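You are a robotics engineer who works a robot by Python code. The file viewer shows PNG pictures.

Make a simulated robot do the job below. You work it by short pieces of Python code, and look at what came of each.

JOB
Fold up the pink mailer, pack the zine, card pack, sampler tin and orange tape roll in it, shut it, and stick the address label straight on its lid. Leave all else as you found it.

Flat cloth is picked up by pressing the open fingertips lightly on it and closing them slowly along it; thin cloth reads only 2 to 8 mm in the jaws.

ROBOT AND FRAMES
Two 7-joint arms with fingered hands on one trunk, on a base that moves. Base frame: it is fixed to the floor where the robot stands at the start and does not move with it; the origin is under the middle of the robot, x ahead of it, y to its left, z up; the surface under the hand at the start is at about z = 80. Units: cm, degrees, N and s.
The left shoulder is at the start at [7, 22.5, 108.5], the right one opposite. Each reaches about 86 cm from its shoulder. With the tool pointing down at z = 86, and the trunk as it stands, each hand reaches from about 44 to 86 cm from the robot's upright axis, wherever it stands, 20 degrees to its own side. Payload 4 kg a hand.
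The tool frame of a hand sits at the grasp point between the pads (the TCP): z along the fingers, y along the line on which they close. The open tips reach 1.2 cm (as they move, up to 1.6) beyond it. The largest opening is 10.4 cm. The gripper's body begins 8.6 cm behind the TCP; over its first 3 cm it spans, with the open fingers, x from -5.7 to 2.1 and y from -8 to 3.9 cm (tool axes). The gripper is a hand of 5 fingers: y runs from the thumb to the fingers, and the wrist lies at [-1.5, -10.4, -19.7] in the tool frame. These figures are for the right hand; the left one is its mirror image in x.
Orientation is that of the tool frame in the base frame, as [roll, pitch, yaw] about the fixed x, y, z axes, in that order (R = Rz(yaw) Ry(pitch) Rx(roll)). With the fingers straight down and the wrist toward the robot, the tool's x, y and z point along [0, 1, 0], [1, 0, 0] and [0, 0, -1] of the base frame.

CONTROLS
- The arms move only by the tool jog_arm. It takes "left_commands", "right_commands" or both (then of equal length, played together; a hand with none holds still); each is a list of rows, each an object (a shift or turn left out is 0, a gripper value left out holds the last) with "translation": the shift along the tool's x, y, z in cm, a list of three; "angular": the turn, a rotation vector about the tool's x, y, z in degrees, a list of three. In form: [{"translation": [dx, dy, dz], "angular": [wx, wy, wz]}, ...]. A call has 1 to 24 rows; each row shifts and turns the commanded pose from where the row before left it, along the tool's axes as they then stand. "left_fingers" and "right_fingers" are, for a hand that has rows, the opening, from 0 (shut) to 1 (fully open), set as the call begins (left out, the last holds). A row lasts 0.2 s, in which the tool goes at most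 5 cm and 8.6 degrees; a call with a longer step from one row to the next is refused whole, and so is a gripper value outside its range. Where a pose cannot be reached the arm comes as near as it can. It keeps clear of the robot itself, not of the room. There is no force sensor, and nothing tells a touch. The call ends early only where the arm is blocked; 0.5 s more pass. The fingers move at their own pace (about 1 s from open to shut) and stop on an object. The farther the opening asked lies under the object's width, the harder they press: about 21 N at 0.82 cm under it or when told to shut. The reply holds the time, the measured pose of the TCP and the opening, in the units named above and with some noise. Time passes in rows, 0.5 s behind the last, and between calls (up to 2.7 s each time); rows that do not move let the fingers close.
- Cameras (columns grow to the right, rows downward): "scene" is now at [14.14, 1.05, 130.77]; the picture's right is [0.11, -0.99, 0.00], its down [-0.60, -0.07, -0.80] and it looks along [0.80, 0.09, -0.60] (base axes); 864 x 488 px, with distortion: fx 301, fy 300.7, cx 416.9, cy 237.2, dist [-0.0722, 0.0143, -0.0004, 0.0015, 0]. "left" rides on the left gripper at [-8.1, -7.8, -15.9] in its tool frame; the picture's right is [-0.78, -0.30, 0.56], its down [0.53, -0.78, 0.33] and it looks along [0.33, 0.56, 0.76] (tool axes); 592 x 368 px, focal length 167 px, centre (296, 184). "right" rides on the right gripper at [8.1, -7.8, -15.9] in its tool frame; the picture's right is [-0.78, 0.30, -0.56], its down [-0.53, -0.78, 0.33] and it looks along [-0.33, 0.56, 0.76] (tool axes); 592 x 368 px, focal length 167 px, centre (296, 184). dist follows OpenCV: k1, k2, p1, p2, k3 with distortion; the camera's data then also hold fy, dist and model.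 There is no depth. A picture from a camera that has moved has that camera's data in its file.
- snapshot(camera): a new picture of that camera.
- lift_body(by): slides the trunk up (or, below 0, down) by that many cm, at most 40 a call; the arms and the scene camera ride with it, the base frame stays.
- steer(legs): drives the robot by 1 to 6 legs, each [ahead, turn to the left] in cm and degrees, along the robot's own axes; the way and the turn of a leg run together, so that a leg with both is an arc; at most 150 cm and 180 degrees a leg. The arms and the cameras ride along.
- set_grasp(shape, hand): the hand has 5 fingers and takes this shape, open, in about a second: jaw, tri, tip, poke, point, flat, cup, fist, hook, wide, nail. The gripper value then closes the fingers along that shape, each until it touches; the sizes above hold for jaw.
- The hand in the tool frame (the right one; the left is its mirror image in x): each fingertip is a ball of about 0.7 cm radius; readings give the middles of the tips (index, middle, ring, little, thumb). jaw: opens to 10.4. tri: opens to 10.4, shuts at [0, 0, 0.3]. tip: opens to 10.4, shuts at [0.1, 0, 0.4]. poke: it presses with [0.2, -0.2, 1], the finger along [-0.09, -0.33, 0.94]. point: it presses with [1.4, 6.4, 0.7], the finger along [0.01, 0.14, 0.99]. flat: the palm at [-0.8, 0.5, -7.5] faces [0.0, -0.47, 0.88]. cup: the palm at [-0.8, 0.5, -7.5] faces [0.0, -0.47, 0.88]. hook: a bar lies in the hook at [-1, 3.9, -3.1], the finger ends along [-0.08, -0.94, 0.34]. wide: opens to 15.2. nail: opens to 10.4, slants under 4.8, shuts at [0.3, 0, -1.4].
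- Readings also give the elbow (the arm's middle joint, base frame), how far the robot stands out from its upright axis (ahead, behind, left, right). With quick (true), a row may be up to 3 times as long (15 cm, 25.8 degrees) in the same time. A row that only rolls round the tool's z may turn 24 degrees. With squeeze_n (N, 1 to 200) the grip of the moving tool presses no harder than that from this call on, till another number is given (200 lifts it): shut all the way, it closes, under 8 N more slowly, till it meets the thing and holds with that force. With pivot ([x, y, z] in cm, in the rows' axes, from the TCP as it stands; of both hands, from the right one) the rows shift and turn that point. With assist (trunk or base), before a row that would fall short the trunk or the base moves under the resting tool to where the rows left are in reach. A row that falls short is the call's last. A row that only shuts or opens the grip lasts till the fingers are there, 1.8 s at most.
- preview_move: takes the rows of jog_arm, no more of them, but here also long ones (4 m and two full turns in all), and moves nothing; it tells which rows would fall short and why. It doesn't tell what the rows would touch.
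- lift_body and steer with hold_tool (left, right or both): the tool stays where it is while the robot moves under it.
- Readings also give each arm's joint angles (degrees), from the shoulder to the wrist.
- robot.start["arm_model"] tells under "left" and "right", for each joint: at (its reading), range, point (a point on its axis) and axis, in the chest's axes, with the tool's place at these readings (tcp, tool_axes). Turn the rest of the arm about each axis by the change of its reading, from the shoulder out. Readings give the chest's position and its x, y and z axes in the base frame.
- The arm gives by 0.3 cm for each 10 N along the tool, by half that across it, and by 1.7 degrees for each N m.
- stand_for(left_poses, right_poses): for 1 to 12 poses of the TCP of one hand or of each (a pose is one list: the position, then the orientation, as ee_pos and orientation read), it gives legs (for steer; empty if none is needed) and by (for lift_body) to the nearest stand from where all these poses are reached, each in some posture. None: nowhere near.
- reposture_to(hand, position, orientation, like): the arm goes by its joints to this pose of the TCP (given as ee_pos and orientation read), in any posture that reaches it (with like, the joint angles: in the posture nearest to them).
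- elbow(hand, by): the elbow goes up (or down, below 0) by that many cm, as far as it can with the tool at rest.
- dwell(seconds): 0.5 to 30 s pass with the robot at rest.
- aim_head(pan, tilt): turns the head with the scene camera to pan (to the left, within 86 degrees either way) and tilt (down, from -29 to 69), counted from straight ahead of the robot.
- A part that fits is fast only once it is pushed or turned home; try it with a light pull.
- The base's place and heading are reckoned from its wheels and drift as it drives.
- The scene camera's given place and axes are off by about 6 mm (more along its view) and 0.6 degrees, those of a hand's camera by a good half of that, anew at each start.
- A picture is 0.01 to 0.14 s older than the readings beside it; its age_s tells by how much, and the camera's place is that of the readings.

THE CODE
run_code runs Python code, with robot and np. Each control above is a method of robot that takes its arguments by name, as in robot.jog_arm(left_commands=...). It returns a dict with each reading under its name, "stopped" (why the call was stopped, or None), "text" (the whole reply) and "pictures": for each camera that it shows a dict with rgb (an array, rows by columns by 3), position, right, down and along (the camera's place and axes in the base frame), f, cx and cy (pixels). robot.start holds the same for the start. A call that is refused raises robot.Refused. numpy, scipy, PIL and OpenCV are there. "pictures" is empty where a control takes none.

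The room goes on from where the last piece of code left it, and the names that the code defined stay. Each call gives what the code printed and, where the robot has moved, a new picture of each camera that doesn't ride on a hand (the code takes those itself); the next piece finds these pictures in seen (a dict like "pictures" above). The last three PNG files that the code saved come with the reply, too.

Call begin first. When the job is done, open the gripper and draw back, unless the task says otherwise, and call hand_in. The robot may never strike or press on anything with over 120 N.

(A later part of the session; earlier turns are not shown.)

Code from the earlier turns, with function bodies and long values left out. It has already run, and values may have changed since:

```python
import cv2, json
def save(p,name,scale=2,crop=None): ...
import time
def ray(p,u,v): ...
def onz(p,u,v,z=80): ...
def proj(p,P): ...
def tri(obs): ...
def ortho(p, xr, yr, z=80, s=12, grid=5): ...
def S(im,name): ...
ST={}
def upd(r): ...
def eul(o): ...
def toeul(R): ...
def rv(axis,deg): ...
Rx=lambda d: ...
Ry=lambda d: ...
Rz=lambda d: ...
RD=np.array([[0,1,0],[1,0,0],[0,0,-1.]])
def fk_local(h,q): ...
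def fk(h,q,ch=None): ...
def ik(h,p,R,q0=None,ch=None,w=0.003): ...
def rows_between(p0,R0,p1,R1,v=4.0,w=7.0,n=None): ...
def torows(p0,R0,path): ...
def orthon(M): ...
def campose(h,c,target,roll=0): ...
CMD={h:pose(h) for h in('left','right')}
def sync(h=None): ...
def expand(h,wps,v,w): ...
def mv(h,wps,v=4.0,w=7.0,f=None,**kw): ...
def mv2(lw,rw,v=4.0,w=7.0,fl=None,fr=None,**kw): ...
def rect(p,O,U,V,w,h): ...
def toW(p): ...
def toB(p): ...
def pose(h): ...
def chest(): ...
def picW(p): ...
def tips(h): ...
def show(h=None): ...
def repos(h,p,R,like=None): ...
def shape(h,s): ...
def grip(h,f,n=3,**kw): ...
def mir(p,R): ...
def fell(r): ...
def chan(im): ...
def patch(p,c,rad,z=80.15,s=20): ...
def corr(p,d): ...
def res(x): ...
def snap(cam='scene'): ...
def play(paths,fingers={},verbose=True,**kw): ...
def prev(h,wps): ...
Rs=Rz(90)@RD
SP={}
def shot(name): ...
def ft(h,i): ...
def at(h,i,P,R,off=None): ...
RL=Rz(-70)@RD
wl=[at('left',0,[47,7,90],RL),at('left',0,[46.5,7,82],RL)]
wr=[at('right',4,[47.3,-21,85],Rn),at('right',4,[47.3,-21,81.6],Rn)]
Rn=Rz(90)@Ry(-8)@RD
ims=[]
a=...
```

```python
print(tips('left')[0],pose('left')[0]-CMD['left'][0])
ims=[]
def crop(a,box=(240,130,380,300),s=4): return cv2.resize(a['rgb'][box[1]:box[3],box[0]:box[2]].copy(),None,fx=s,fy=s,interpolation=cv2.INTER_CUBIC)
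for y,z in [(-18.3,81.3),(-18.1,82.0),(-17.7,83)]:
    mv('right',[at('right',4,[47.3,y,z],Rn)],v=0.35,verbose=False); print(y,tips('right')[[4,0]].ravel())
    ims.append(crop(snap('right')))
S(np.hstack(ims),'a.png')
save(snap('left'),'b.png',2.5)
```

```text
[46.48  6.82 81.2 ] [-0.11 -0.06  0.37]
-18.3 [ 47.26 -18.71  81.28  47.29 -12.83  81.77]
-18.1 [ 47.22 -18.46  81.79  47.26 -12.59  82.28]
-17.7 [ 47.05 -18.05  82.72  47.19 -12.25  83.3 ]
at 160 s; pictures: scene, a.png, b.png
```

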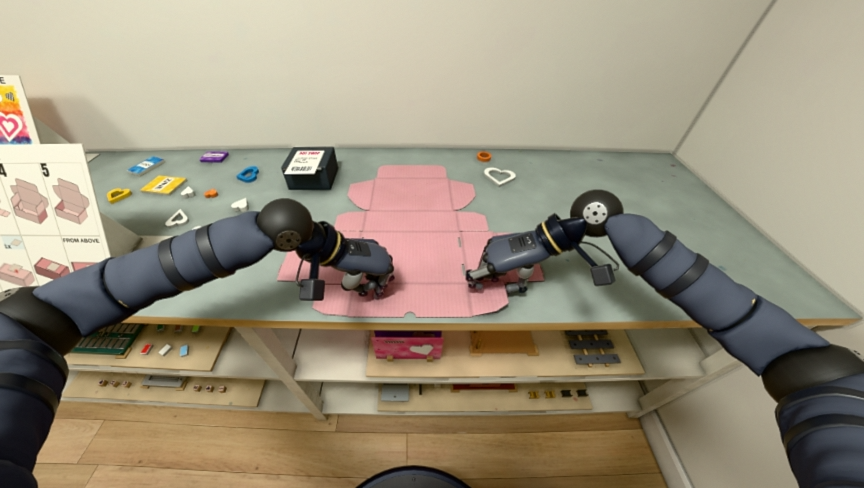

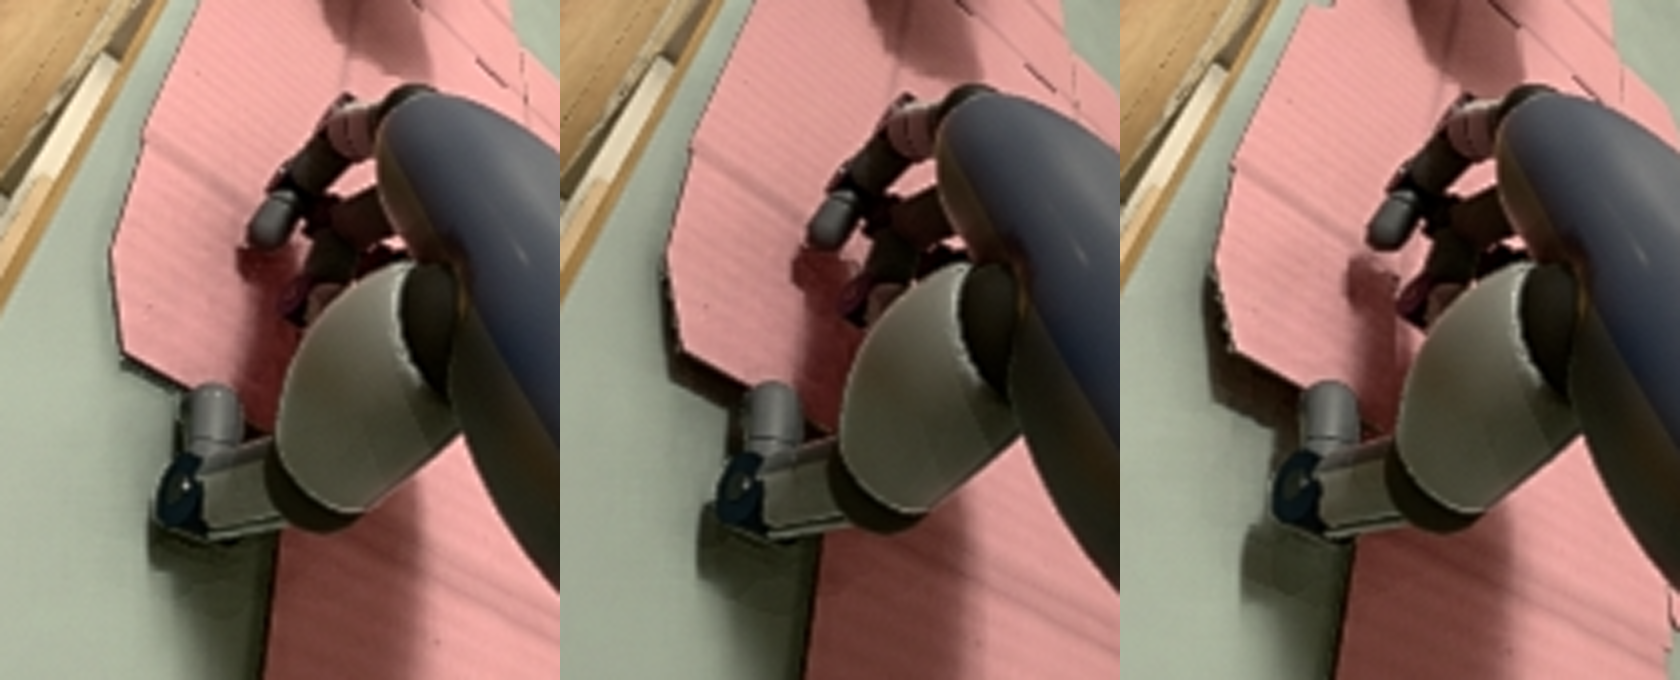

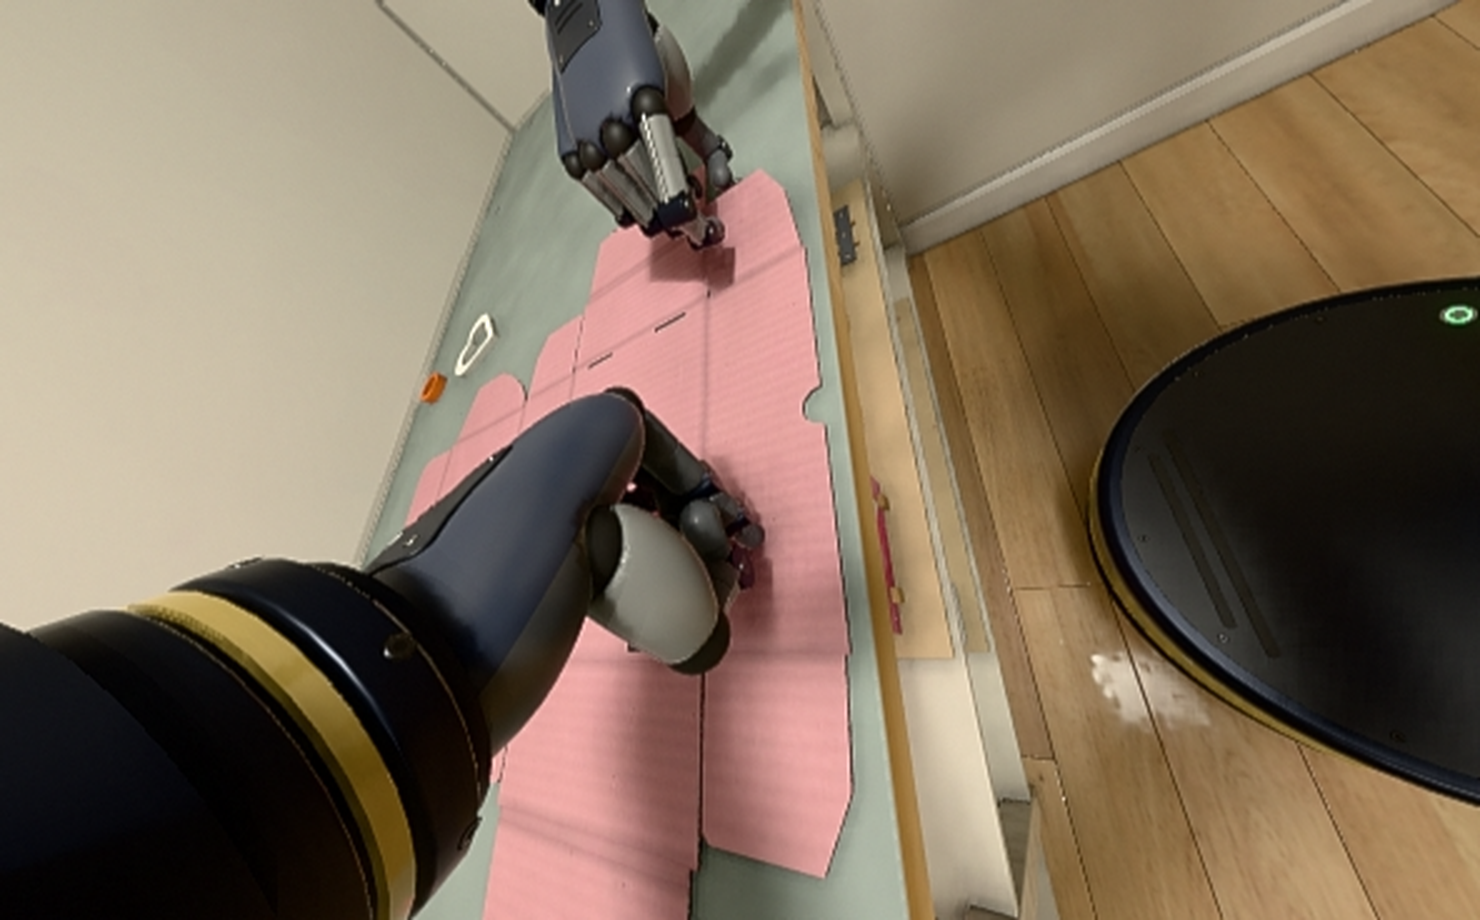

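```python
ZT=80.0; ZM=80.15
# panels: name:(parent, hinge point (flat XY), hinge axis (fold-up positive), polygon flat)
def sym(poly,s): return [(x,y*s) for x,y in poly]
A=7.42;B=11.55;HB=7.4;LL=14.62;XL=A+HB;XT=XL+LL
PAN={'base':(None,None,None,[(-A,-B),(A,-B),(A,B),(-A,B)]),
 'front':('base',(-A,0),(0,1,0),[(-A,-11.25),(-A,11.25),(-A-7.5,11.25),(-A-7.5,1.1),(-A-6.75,0.75),(-A-6.45,0),(-A-6.75,-.75),(-A-7.5,-1.1),(-A-7.5,-11.25)]),
 'back':('base',(A,0),(0,-1,0),[(A,-11.25),(XL,-11.25),(XL,11.25),(A,11.25)]),
 'lid':('back',(XL,0),(0,-1,0),[(XL,-10.55),(XT,-10.55),(XT,10.55),(XL,10.55)]),
 'tuck':('lid',(XT,0),(0,-1,0),[(XT,-10.05),(XT+5,-10.05),(XT+6.3,-9.5),(XT+6.85,-8.2),(XT+6.85,8.2),(XT+6.3,9.5),(XT+5,10.05),(XT,10.05)])}
for n,s in(('L',1),('R',-1)):
    ax=(s,0,0)
    PAN['fe'+n]=('front',(0,11.25*s),ax,sym([(-A-.3,11.25),(-A-.3,17.8),(-A-.8,18.25),(-A-5.7,18.25),(-A-7.0,15.8),(-A-7.25,11.25)],s))
    PAN['be'+n]=('back',(0,11.25*s),ax,sym([(A+.3,11.25),(A+.3,17.8),(A+.8,18.25),(A+5.7,18.25),(A+7.0,15.8),(A+7.25,11.25)],s))
    PAN['o'+n]=('base',(0,B*s),ax,sym([(-7.5,B),(7.5,B),(7.5,19.05),(-7.5,19.05)],s))
    PAN['s'+n]=('o'+n,(0,19.05*s),ax,sym([(-7.1,19.05),(7.1,19.05),(7.1,19.8),(-7.1,19.8)],s))
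    PAN['i'+n]=('s'+n,(0,19.8*s),ax,sym([(-7.1,19.8),(7.1,19.8),(6.87,27.1),(5.2,27.1),(5.1,27.35),(2.7,27.35),(2.6,27.1),(-2.6,27.1),(-2.7,27.35),(-5.1,27.35),(-5.2,27.1),(-6.87,27.1)],s))
    PAN['d'+n]=('lid',(0,10.55*s),ax,sym([(XL+.3,10.55),(XL+.8,12.0),(XL+2.0,13.7),(XL+3.6,15.2),(XL+6.3,17.0),(XL+11.4,17.0),(XL+13.8,10.55)],s))
M={'x':57.5,'y':-0.5,'h':0.55,'z':ZM,'rx':0,'ry':0}
for k in PAN: 
    if k!='base': M[k]=0.
def frames(m):
    F={}
    for k,(par,hp,ax,poly) in PAN.items():
        if par is None: F[k]=(Rz(m['h'])@Ry(m['ry'])@Rx(m['rx']),np.array([m['x'],m['y'],m['z']]))
        else:
            R,t=F[par]; Ri=rv(ax,m[k]); p=np.array([hp[0],hp[1],0.]); F[k]=(R@Ri,t+R@(p-Ri@p))
    return F
def mpt(m,k,X,Y,Z=0):
    R,t=frames(m)[k]; return R@np.array([X,Y,Z],float)+t
def polys(m):
    F=frames(m); return {k:np.c_[np.array(PAN[k][3]),np.zeros(len(PAN[k][3]))]@F[k][0].T+F[k][1] for k in PAN}
def dens(P,step=1.5):
    out=[]
    for a,b in zip(P,np.roll(P,-1,0)):
        n=max(1,int(np.linalg.norm(b-a)/step)); out+=[a+(b-a)*i/n for i in range(n)]
    return np.array(out)
def projc(p,P):
    d=(P-p['position'])@p['along']; P=P[d>1.0]
    return np.clip(proj(p,P),-3000,3000) if len(P)>2 else None
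def over(p,m=None,box=None,s=3,pts=None,only=None):
    H,Wd=p['rgb'].shape[:2]
    if box is None: box=(0,0,Wd,H)
    im=cv2.resize(p['rgb'][box[1]:box[3],box[0]:box[2]].copy(),None,fx=s,fy=s,interpolation=cv2.INTER_CUBIC)
    T=lambda uv:((uv-box[:2]+0.5)*s-0.5)
    if m:
        for k,P in polys(m).items():
            if only and k not in only: continue
            uv=projc(p,dens(P))
            if uv is not None: cv2.polylines(im,[np.round(T(uv)*16).astype(np.int32)],True,(0,60,255),1,cv2.LINE_AA,4)
    if pts is not None:
        for uv in T(proj(p,pts)): cv2.circle(im,tuple(int(round(x)) for x in uv),3,(0,255,0),-1)
    return im
def masks(p):
    im=p['rgb'].astype(np.float32); r,g,b=im[...,0],im[...,1],im[...,2]
    c=(r-g)/(r+g+20); br=im.max(-1)
    pink=np.clip((c-0.02)/0.09,0,1)
    valid=(br>75)&(((c>0.0)&(g-b<0.11*g+4))|((g>=r-1)&(g>b-1)&(g-r>1)))
    valid=cv2.erode(valid.astype(np.uint8),np.ones((2,2),np.uint8))>0
    return pink,valid
def sil(p,m,ss=2):
    H,Wd=p['rgb'].shape[:2]; im=np.zeros((H*ss,Wd*ss),np.uint8)
    for k,P in polys(m).items():
        uv=projc(p,dens(P,4) if 'dist' in p else dens(P,3))
        if uv is not None: cv2.fillPoly(im,[np.round(((uv+0.5)*ss-0.5)*16).astype(np.int32)],255,cv2.LINE_8,4)
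    return cv2.resize(im,(Wd,H),interpolation=cv2.INTER_AREA).astype(np.float32)/255
def fit(pics,keys,m=None,sig=(3,1.2),verbose=True):
    m=dict(m or M); MK=[masks(p) for p in pics]
    steps=np.array([0.15 if k in'xyz' and len(k)==1 else 0.4 if k in('h','rx','ry') else 1.5 for k in keys])
    for sg in sig:
        def res(x):
            mm=dict(m); mm.update(zip(keys,x)); out=[]
            for p,(pk,va) in zip(pics,MK):
                d=(sil(p,mm)-pk)*va; out.append(cv2.GaussianBlur(d,(0,0),sg)[::2,::2].ravel())
            return np.concatenate(out)
        x=np.array([m[k] for k in keys],float)
        for it in range(8):
            r0=res(x); J=np.stack([(res(x+np.eye(len(x))[i]*steps[i])-res(x-np.eye(len(x))[i]*steps[i]))/2 for i in range(len(x))],1)
            dx=-np.linalg.solve(J.T@J+0.02*np.eye(len(x)),J.T@r0); dx=np.clip(dx,-8,8); x=x+dx*steps
            if abs(dx).max()<0.1: break
        m.update(zip(keys,map(float,x)))
    if verbose: print({k:round(m[k],2) for k in keys})
    return m
def look(): return [snap('scene'),snap('left'),snap('right')]
def tri3(P,m=None,name='a.png',sbox=(250,120,590,340),pts=None):
    a=over(P[0],m,sbox,1184/(sbox[2]-sbox[0]),pts)[:, :1184]
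    b=np.hstack([over(P[1],m,None,1,pts),over(P[2],m,None,1,pts)])
    if a.shape[1]<1184: a=np.pad(a,((0,0),(0,1184-a.shape[1]),(0,0)))
    S(np.vstack([a,b]),name)
P=look(); M['y']=0.8; M['feR']=15
t0=time.time(); M=fit(P,['x','y','h','feR']); print(time.time()-t0)
tri3(P,M,pts=np.vstack([tips('left'),tips('right')]))
print(mpt(M,'feR',-10.3,-18.25),tips('right')[4])
```

```text
{'x': 57.59, 'y': 0.71, 'h': 0.34, 'feR': 15.46}
1.6234080791473389
[ 47.4  -17.35  82.02] [ 47.05 -18.05  82.72]
at 160 s; pictures: a.png
```

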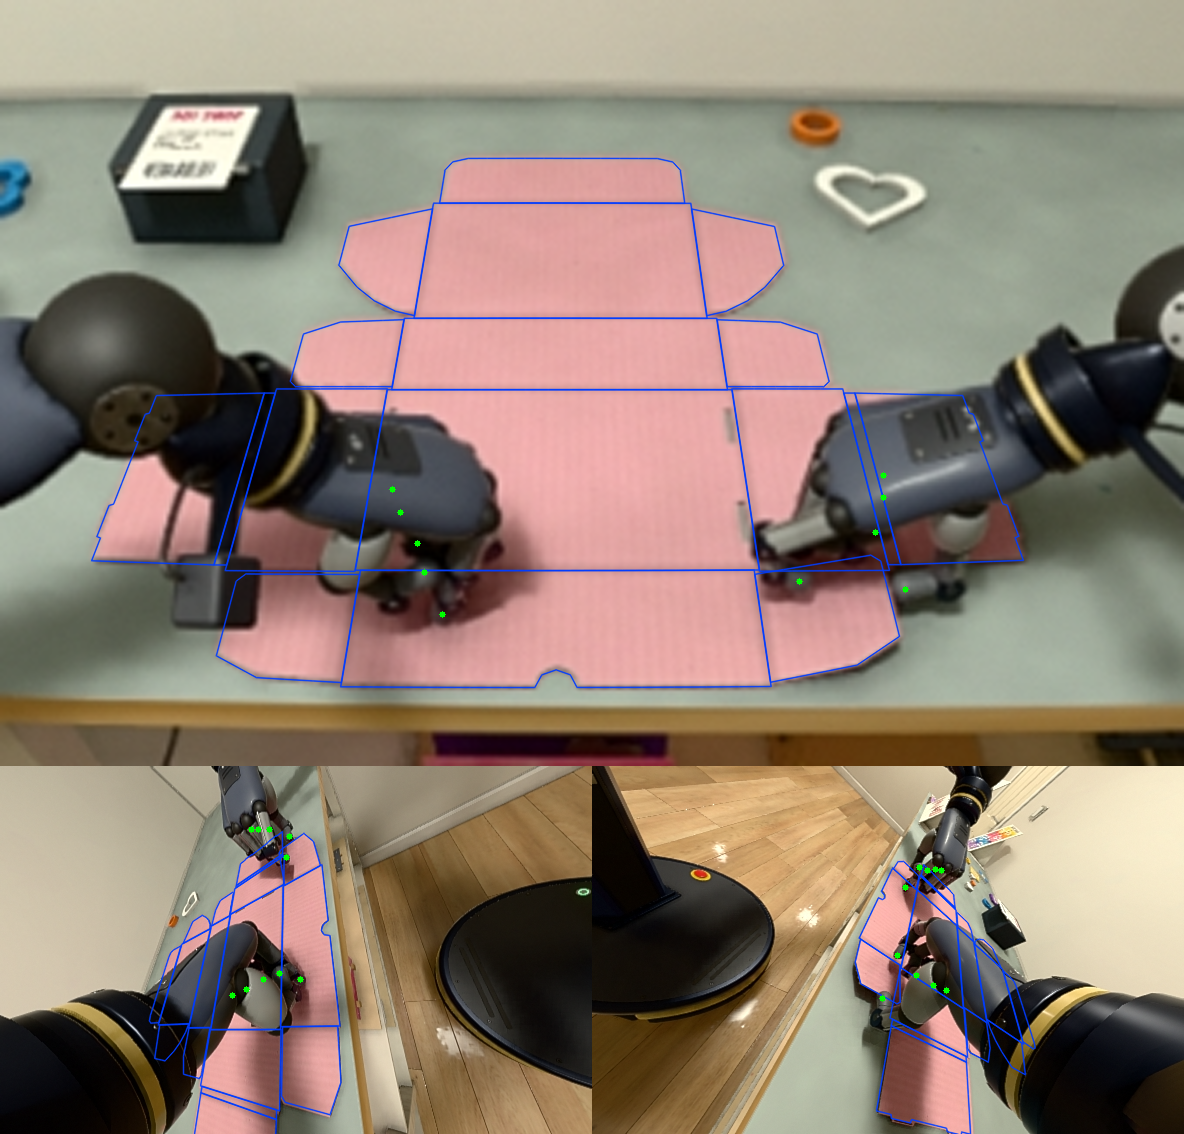

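```python
def arcpt(m,k,ang,X,Y,Z=0):
    mm=dict(m); mm[k]=ang; return mpt(mm,k,X,Y,Z)
NOFF=np.array([0,-0.85,0.9])+[0.2,0.3,0.1]  # ball centre from nail tip, plus tracking bias
def earpath(angs):
    return [at('right',4,arcpt(M,'feR',a,-10.3,-11.25-np.interp(a,[45,90],[6.8,5.5]))+NOFF,Rn) for a in angs]
mv('right',earpath(np.arange(20,101,5)))
P=look(); M['feR']=100; M=fit(P,['x','y','h','feR']); tri3(P,M,'a.png')
mv('right',earpath(np.arange(95,74,-5))+[(np.array([47.3,-18,86.5]),)],v=1)
P=look(); M['feR']=70; M=fit(P,['x','y','h','feR']); tri3(P,M,'b.png')
```

```text
right at [47.72 -7.18 85.27] [172.2  -0.1 179.6] err [-0.01 -0.12 -0.25] [-0.2  0.1 -0.4] w 4.37
{'x': 57.53, 'y': 0.77, 'h': 0.12, 'feR': 68.05}
right at [ 47.15 -18.21  86.41] [172.2  -0.1 179.6] err [-0.15 -0.21 -0.09] [-0.2  0.1 -0.4] w 4.37
{'x': 57.57, 'y': 0.76, 'h': 0.33, 'feR': 0.28}
at 167 s; pictures: scene, a.png, b.png
```

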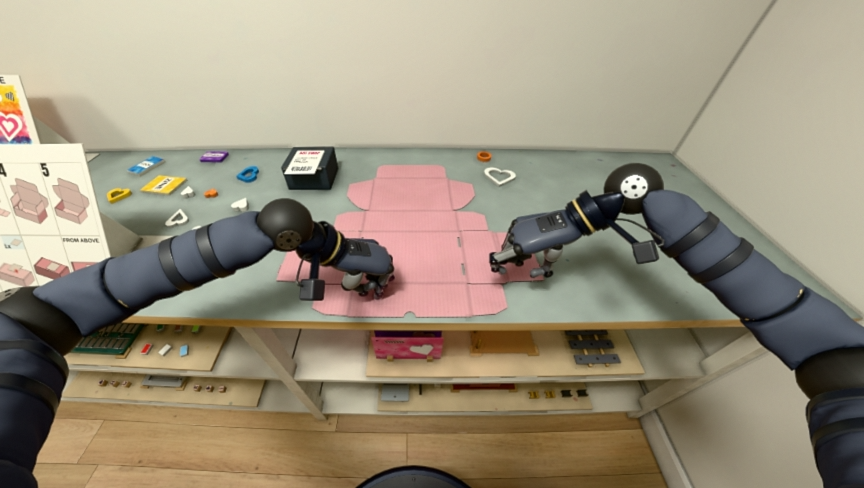

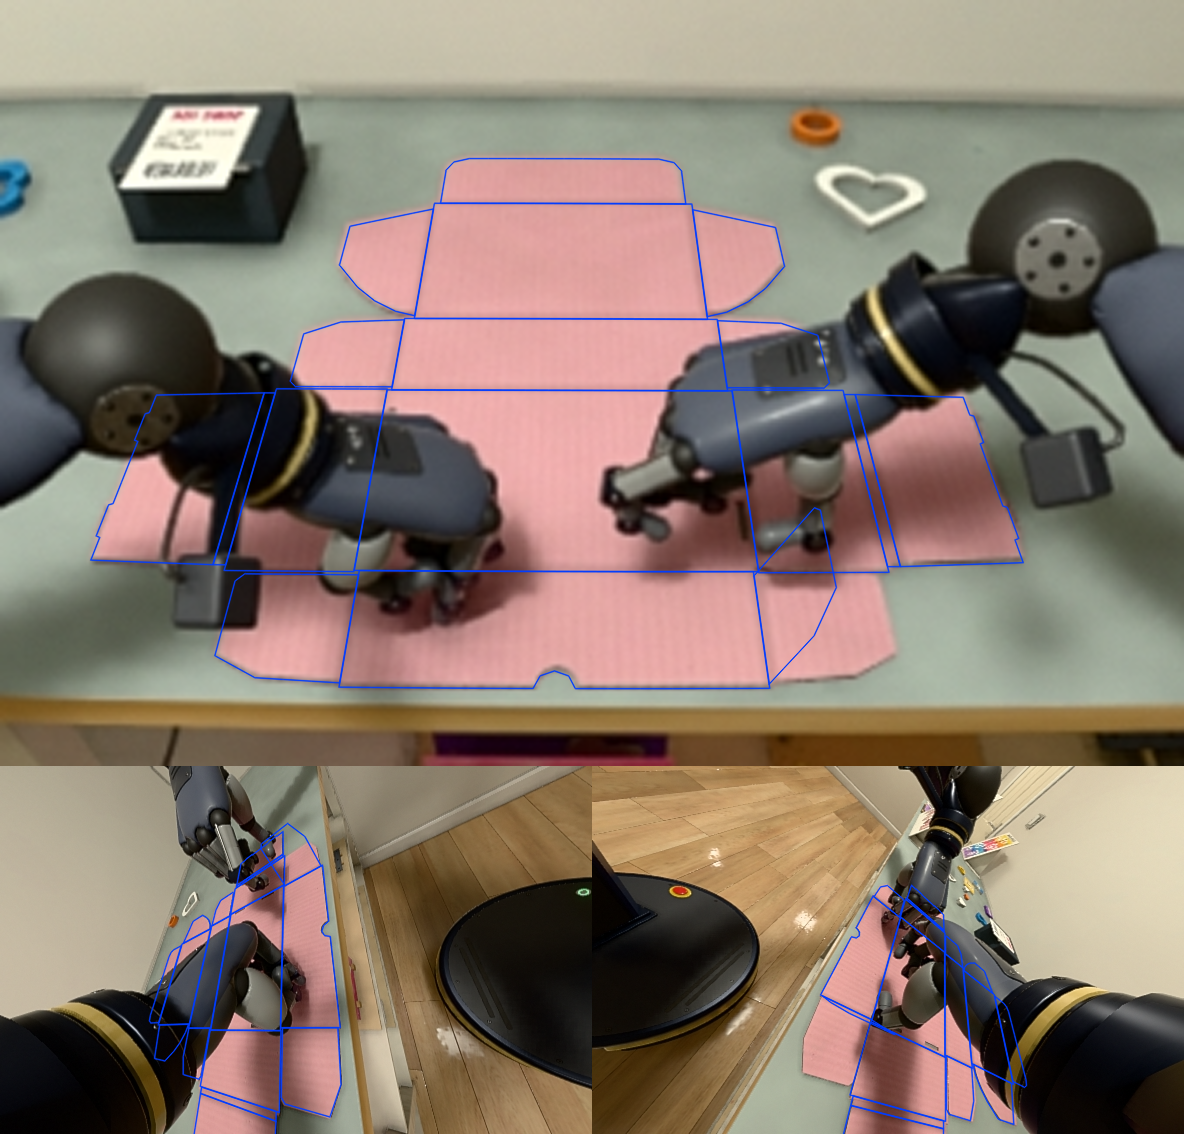

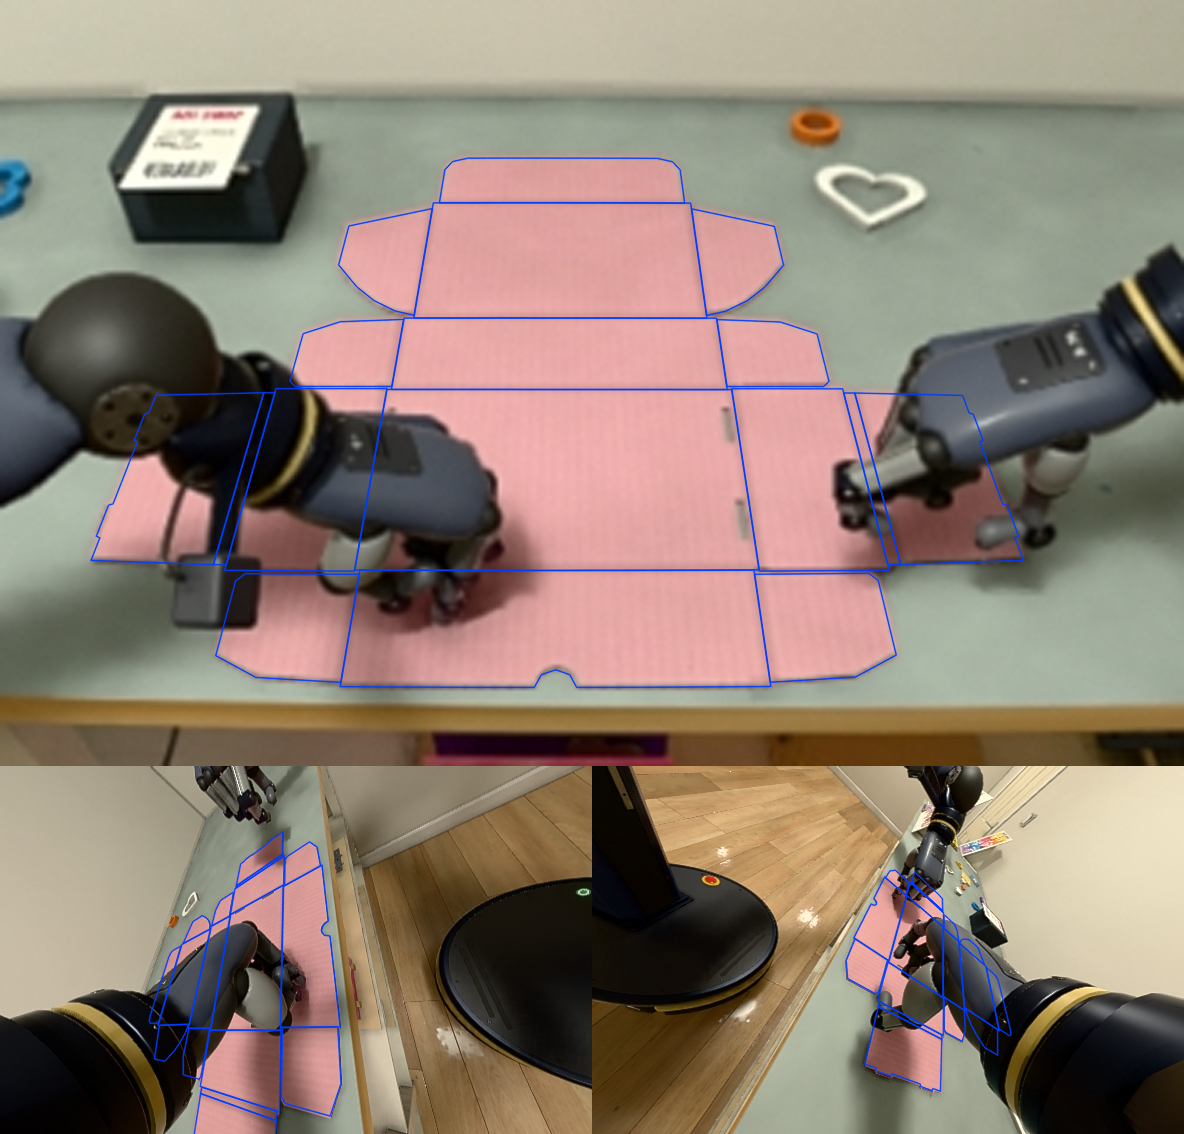

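```python
M['feR']=0
E=mpt(M,'feR',-10.3,-18.25); print(E)
mv('right',[at('right',4,[47.5,E[1]-1.8,82],Rn),at('right',4,[47.5,E[1]-1.8,80.7],Rn,)],v=1.5,verbose=False)
mv('right',[at('right',4,[47.5,E[1]-0.1,80.7],Rn)],v=0.35,verbose=False)
ims=[];log=[]
for a in [8,16,24,32,40,50,60,70]:
    e=arcpt(M,'feR',a,-10.3,-18.25)
    b=e+[0.2,np.interp(a,[0,40,70],[-0.1,0.25,0.5]),np.interp(a,[0,40,70],[0.8,0.6,0.0])]
    mv('right',[at('right',4,b,Rn)],v=0.6,verbose=False)
    P=look(); M2=dict(M); M2['feR']=a; M2=fit(P,['y','feR'],M2,verbose=False)
    print(a,round(M2['y'],2),round(M2['feR'],1),'edge-ball',mpt(M2,'feR',-10.3,-18.25)-tips('right')[4])
    ims.append(crop(P[2],s=3))
S(np.vstack([np.hstack(ims[:4]),np.hstack(ims[4:])]),'a.png')
```

```text
[ 47.38 -17.55  80.15]
8 1.29 8.5 edge-ball [-0.21  0.67 -0.63]
16 1.35 4.7 edge-ball [-0.01  0.61 -1.88]
24 1.34 1.2 edge-ball [-0.05  0.11 -3.36]
32 1.29 0.7 edge-ball [-0.26 -0.43 -4.11]
40 1.36 0.1 edge-ball [-0.12 -1.1  -5.02]
50 1.37 0.8 edge-ball [-0.12 -2.03 -5.63]
60 1.39 1.5 edge-ball [-0.11 -3.02 -5.92]
70 1.32 1.4 edge-ball [-0.11 -4.25 -6.23]
at 178 s; pictures: scene, a.png
```

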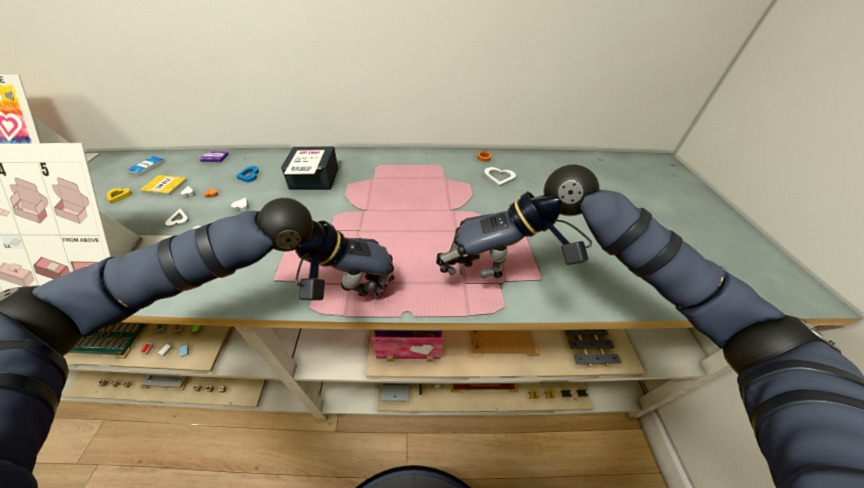

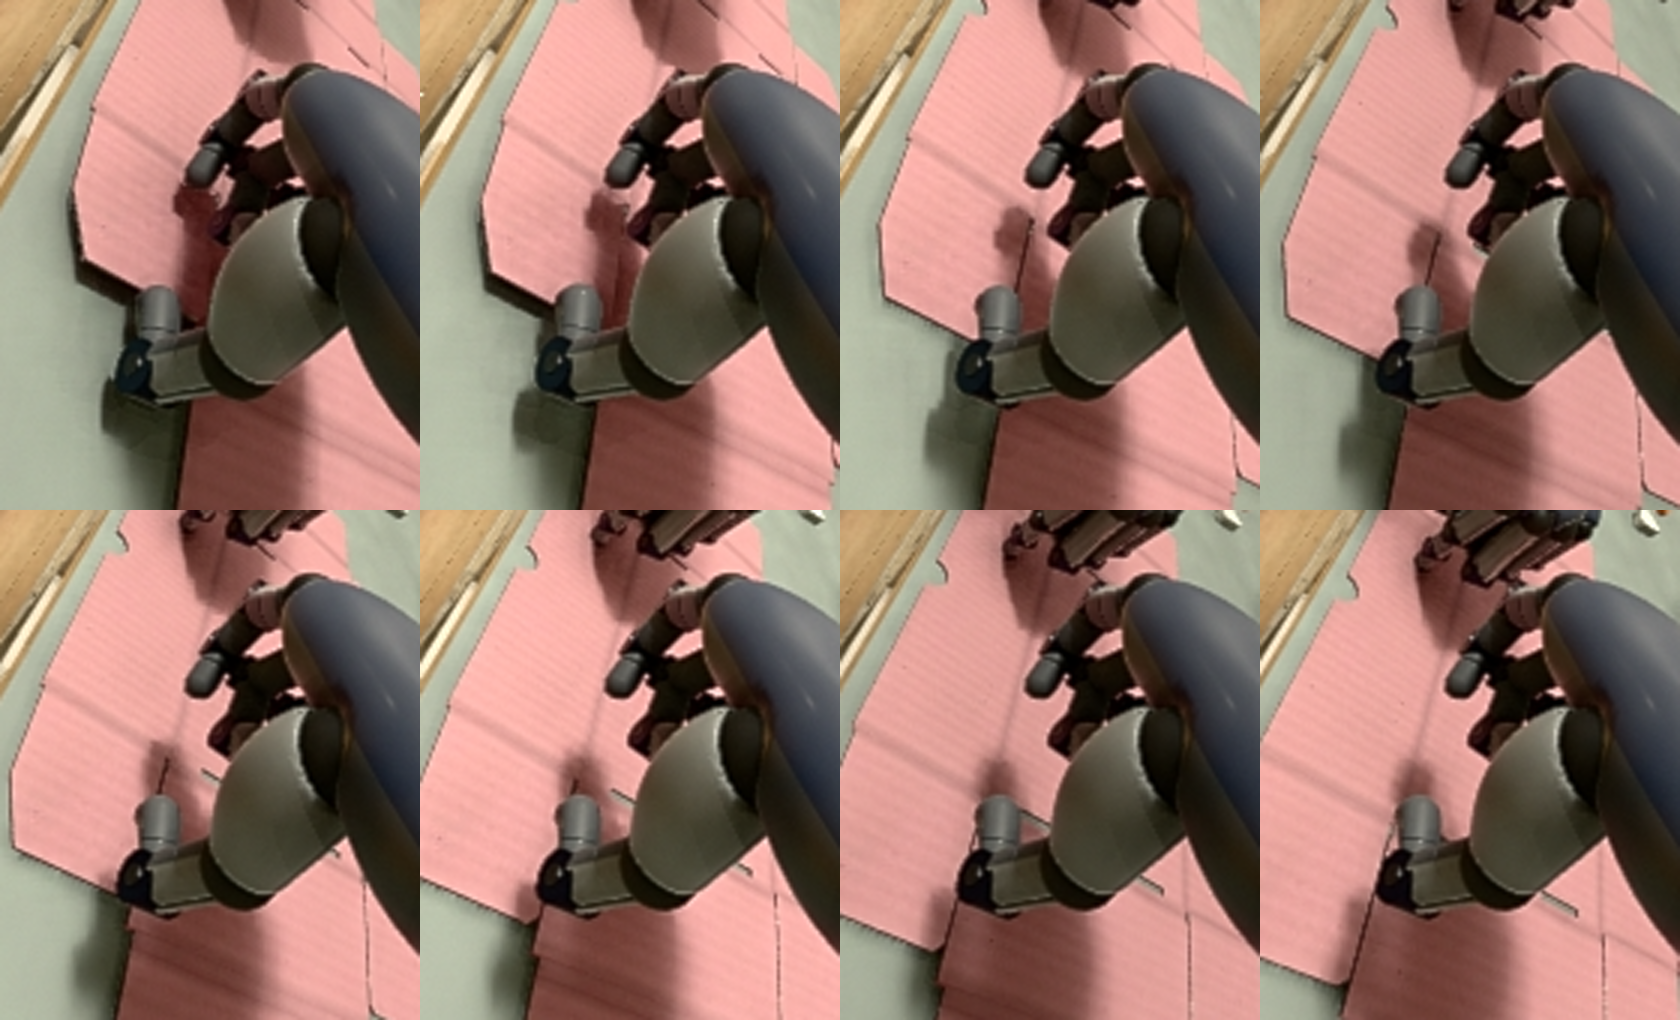

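```python
mv('right',[(CMD['right'][0]+[0,-4,0],)],verbose=False)
M['y']=1.35; M['feR']=0
E=mpt(M,'feR',-10.3,-18.25); print(E)
mv('right',[at('right',4,[47.5,E[1]-1.8,82],Rn),at('right',4,[47.5,E[1]-1.8,80.7],Rn,)],v=1.5,verbose=False)
mv('right',[at('right',4,[47.5,E[1]-0.5,80.7],Rn)],v=0.35,verbose=False)
ims=[];log=[]
for a in [8,16,24,32,40,50,60,70]:
    e=arcpt(M,'feR',a,-10.3,-18.25)
    b=e+[0.2,np.interp(a,[0,8,40,70],[-0.5,-0.15,0.7,1.0]),np.interp(a,[0,24,40,70],[0.8,0.6,0.2,-0.6])]
    mv('right',[at('right',4,b,Rn)],v=0.6,verbose=False)
    P=look(); M2=dict(M); M2['feR']=a; M2=fit(P,['y','feR'],M2,verbose=False)
    print(a,round(M2['y'],2),round(M2['feR'],1),'edge-ball',mpt(M2,'feR',-10.3,-18.25)-tips('right')[4])
    ims.append(crop(P[2],s=3))
    if M2['feR']<a-12: break
ims+=[ims[-1]*0]*(8-len(ims))
S(np.vstack([np.hstack(ims[:4]),np.hstack(ims[4:])]),'a.png')
```

```text
[ 47.38 -16.96  80.15]
8 1.63 7.7 edge-ball [-0.19  0.82 -0.6 ]
16 2.0 15.0 edge-ball [-0.24  0.82 -0.56]
24 2.03 1.5 edge-ball [-0.17 -0.14 -3.16]
at 183 s; pictures: scene, a.png
```

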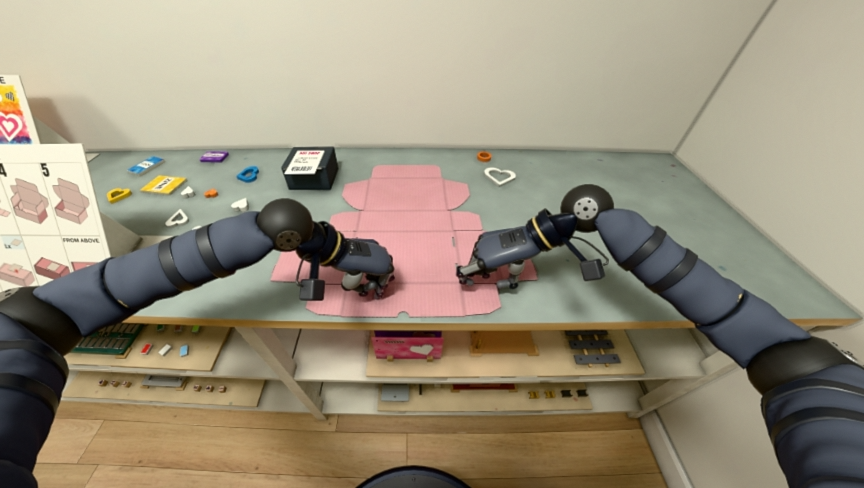

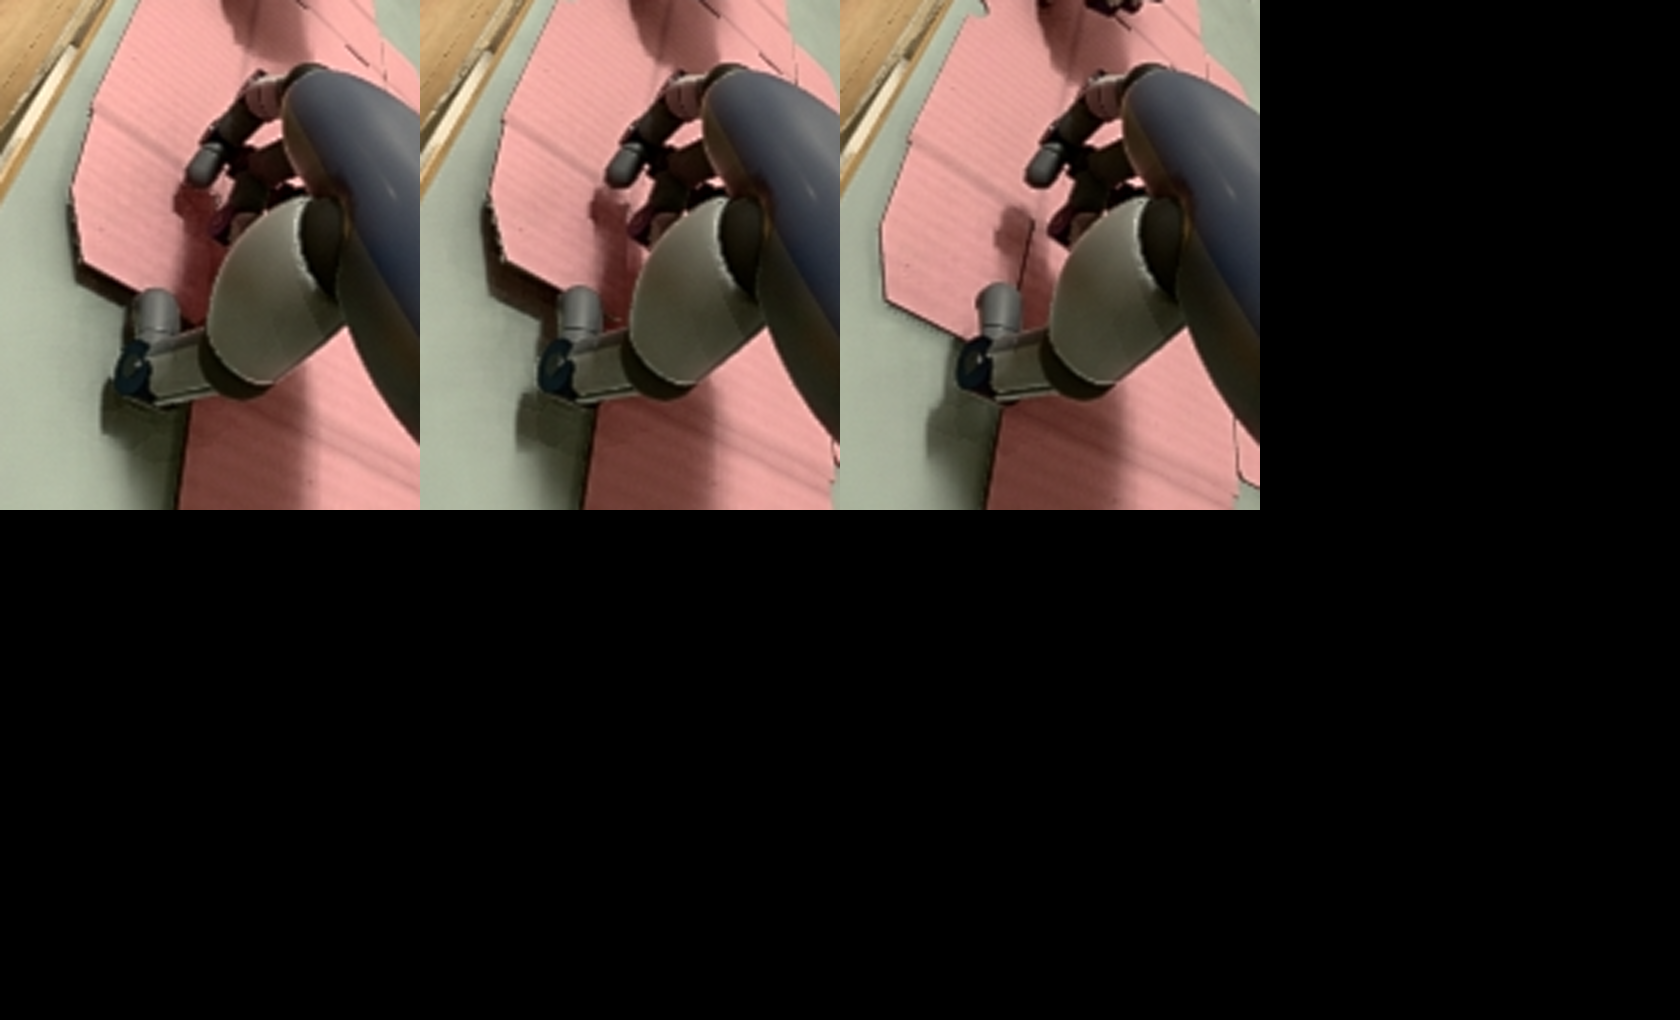

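```python
def toolview(name,x0,yr=(-8,9),zr=(-14,2),s=40):
    a,b,(p,R),f=SP[name]
    ys=np.arange(yr[1],yr[0],-1/s); zs=np.arange(zr[0],zr[1],1/s)
    Z,Y=np.meshgrid(zs,ys,indexing='ij')
    P=np.stack([np.full(Y.size,x0),Y.ravel(),Z.ravel()],-1)@R.T+p
    uv=proj(a,P).reshape(Y.shape+(2,)).astype(np.float32)
    im=cv2.remap(a['rgb'],uv[...,0],uv[...,1],cv2.INTER_LANCZOS4)
    for y in range(yr[0],yr[1]):
        for z in range(zr[0],zr[1]):
            cv2.circle(im,(int((yr[1]-y)*s),int((z-zr[0])*s)),2 if (y%5==0 and z%5==0) else 1,(255,0,0) if (y%5==0 and z%5==0) else (0,0,255),-1)
    for t in f[[0,4]]: cv2.circle(im,(int((yr[1]-t[1])*s),int((t[2]-zr[0])*s)),int(.7*s),(0,255,0),1)
    return im
S(np.hstack([toolview('nail4',0.3,s=50),toolview('point',1.5,s=50)]),'a.png')
S(np.hstack([toolview('poke',0.3,s=50),toolview('jaw0',0.3,s=50)]),'b.png')
```

```text
at 183 s; pictures: a.png, b.png
```

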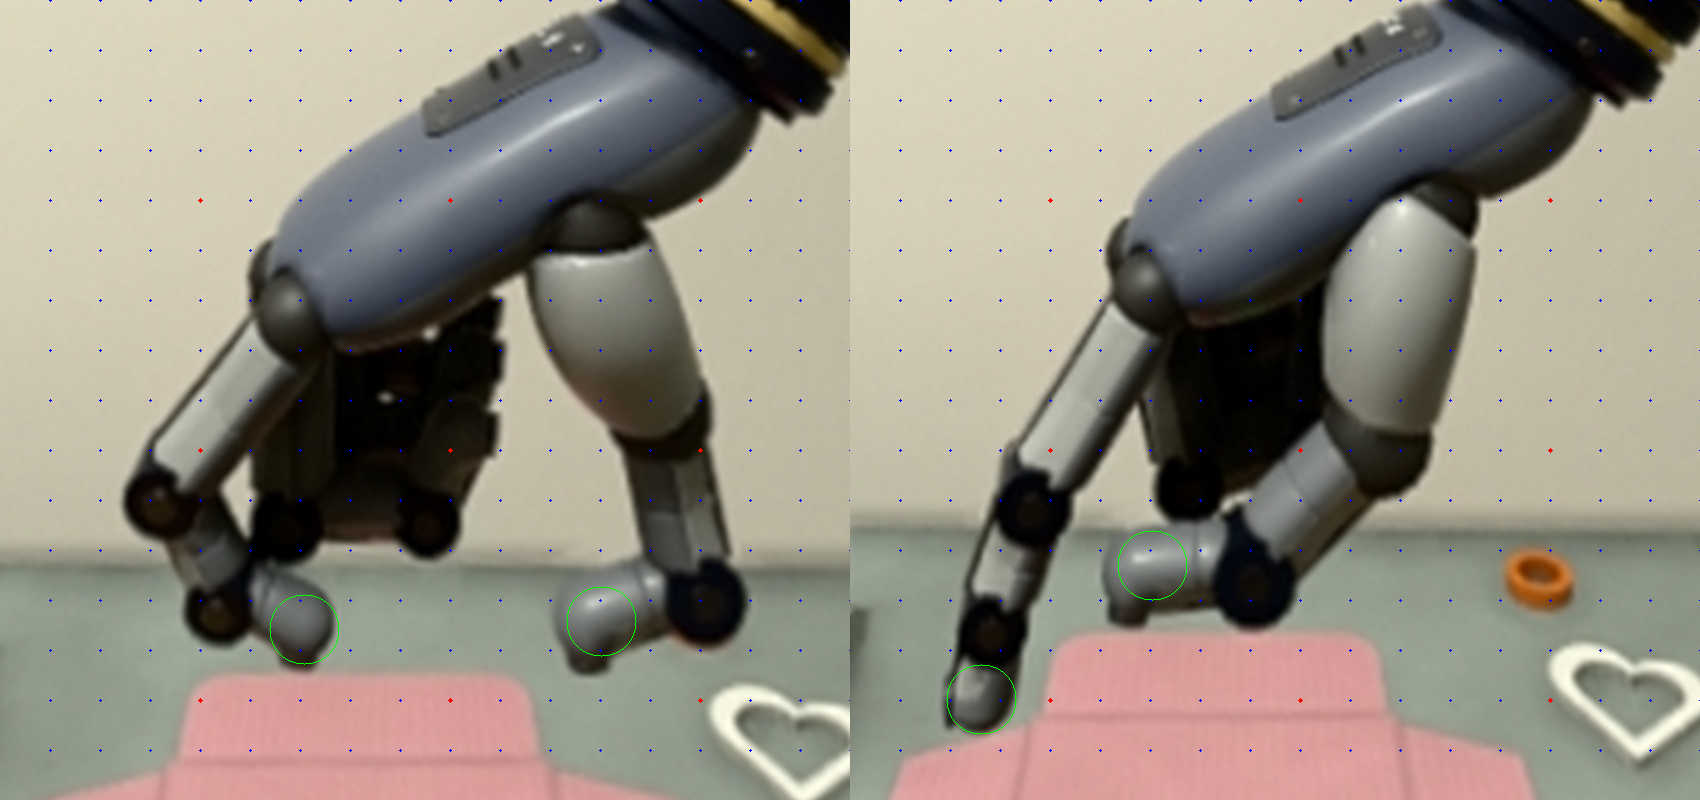

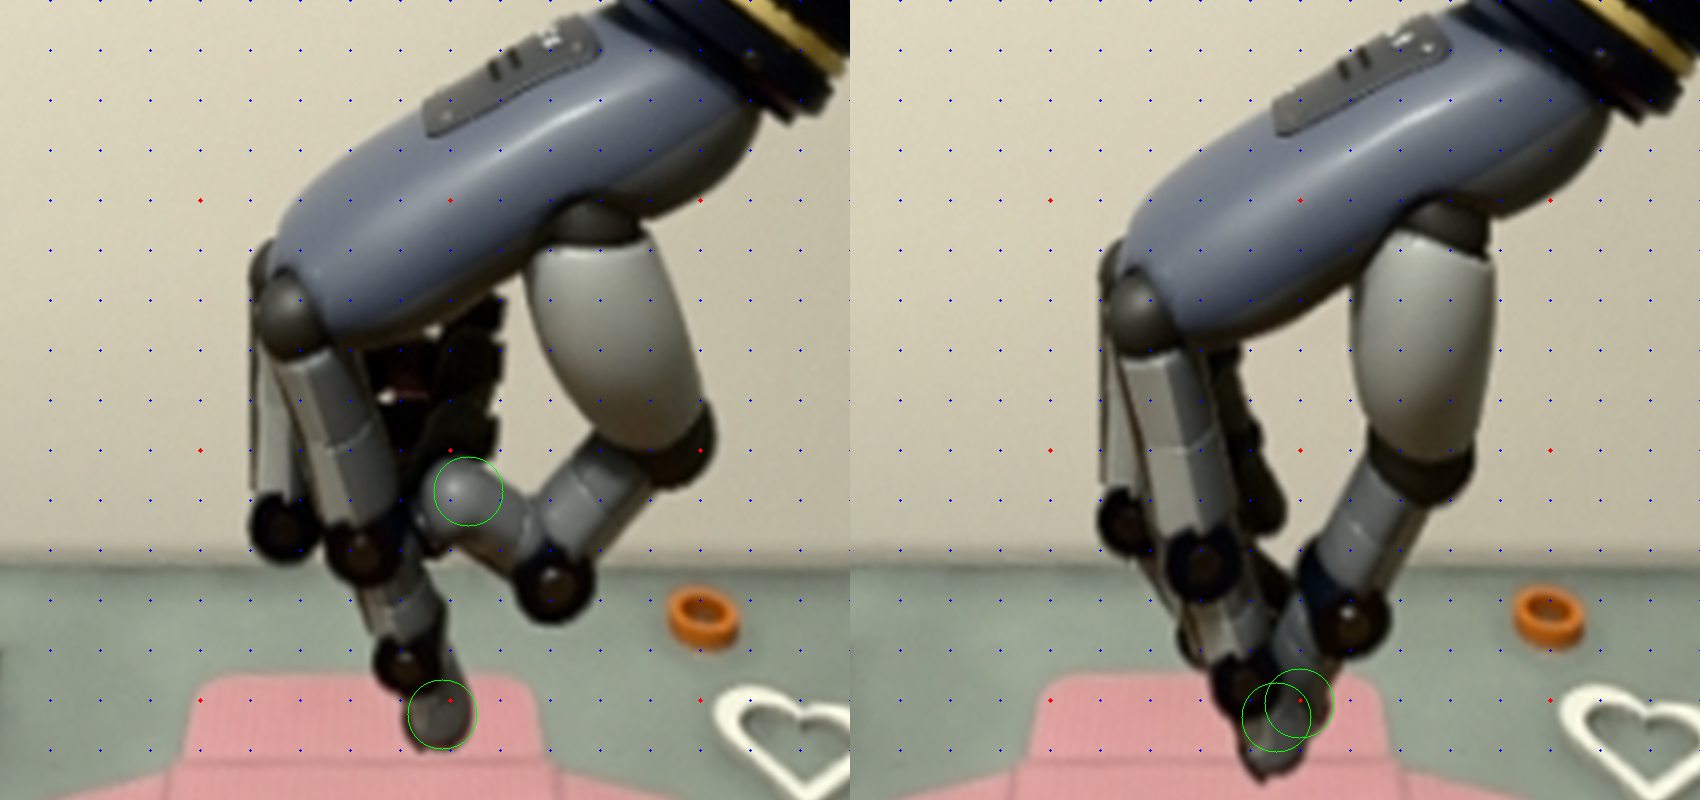

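```python
mv2([(CMD['left'][0]+[0,4,10],)],[(CMD['right'][0]+[0,-4,8],)],verbose=False)
RLp=Rz(-40)@Ry(-5)@RD; RRp=Rz(40)@Ry(-5)@RD
mv2([(np.array([52,14,93.]),RLp)],[(np.array([52,-14,93.]),RRp)],verbose=False)
shape('left','point'); shape('right','point')
r=upd(robot.steer(legs=[[-10,0]])); sync(); print(ST['robot x, y, heading'],chest()[0])
upd(robot.aim_head(pan=0,tilt=42))
P=look(); M['feR']=0; M['y']=2; M=fit(P,['x','y','h'])
def touch(targets,z0,zmin,press=0.3,step=0.2,verbose=True):
    # targets {hand:(finger,xy,R)}: lower until the tip stops following, then press
    z={h:z0 for h in targets}; off={h:ft(h,t[0]) for h,t in targets.items()}; done={}; base={}
    def go(v=1.0): play({h:expand(h,[at(h,t[0],[t[1][0],t[1][1],z[h]],t[2],off[h])],v,7) for h,t in targets.items()},verbose=False)
    go(2.5)
    for h,t in targets.items(): base[h]=tips(h)[t[0]][2]-z[h]
    while len(done)<len(targets):
        for h in targets:
            if h not in done: z[h]-=step
        go()
        for h,t in targets.items():
            if h in done: continue
            zz=tips(h)[t[0]][2]
            if zz-z[h]-base[h]>press or z[h]<zmin: done[h]=zz
    if verbose: print('touch',{h:(tips(h)[t[0]].round(2).tolist(),round(z[h],2),round(base[h],2)) for h,t in targets.items()})
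    return done
pl_=mpt(M,'base',3,7); pr_=mpt(M,'base',3,-7)
wl=[at('left',0,pl_+[0,0,5],RLp)]; wr=[at('right',0,pr_+[0,0,5],RRp)]
print(prev('left',wl),prev('right',wr)); mv2(wl,wr)
touch({'left':(0,pl_,RLp),'right':(0,pr_,RRp)},81.6,80.2,press=0.2)
```

```text
[-11.22, 6.47, 7.0] [ -9.97  -0.16 108.76]
{'x': 57.48, 'y': 2.05, 'h': 0.71}
every row is in reach every row is in reach
left at [56.49 14.08 84.47] [175.   -0.2  49.8] err [-0.   -0.05 -0.17] [ 0.2 -0.1 -0.2] w 0.01
right at [56.96 -9.98 84.48] [175.    0.3 129.7] err [ 0.19  0.01 -0.08] [-0.2 -0.2 -0.3] w 9.61
touch {'left': ([60.37, 8.87, 80.79], 80.6, np.float64(-0.19)), 'right': ([60.65, -4.93, 80.91], 80.6, np.float64(-0.12))}
at 199 s; pictures: scene
```

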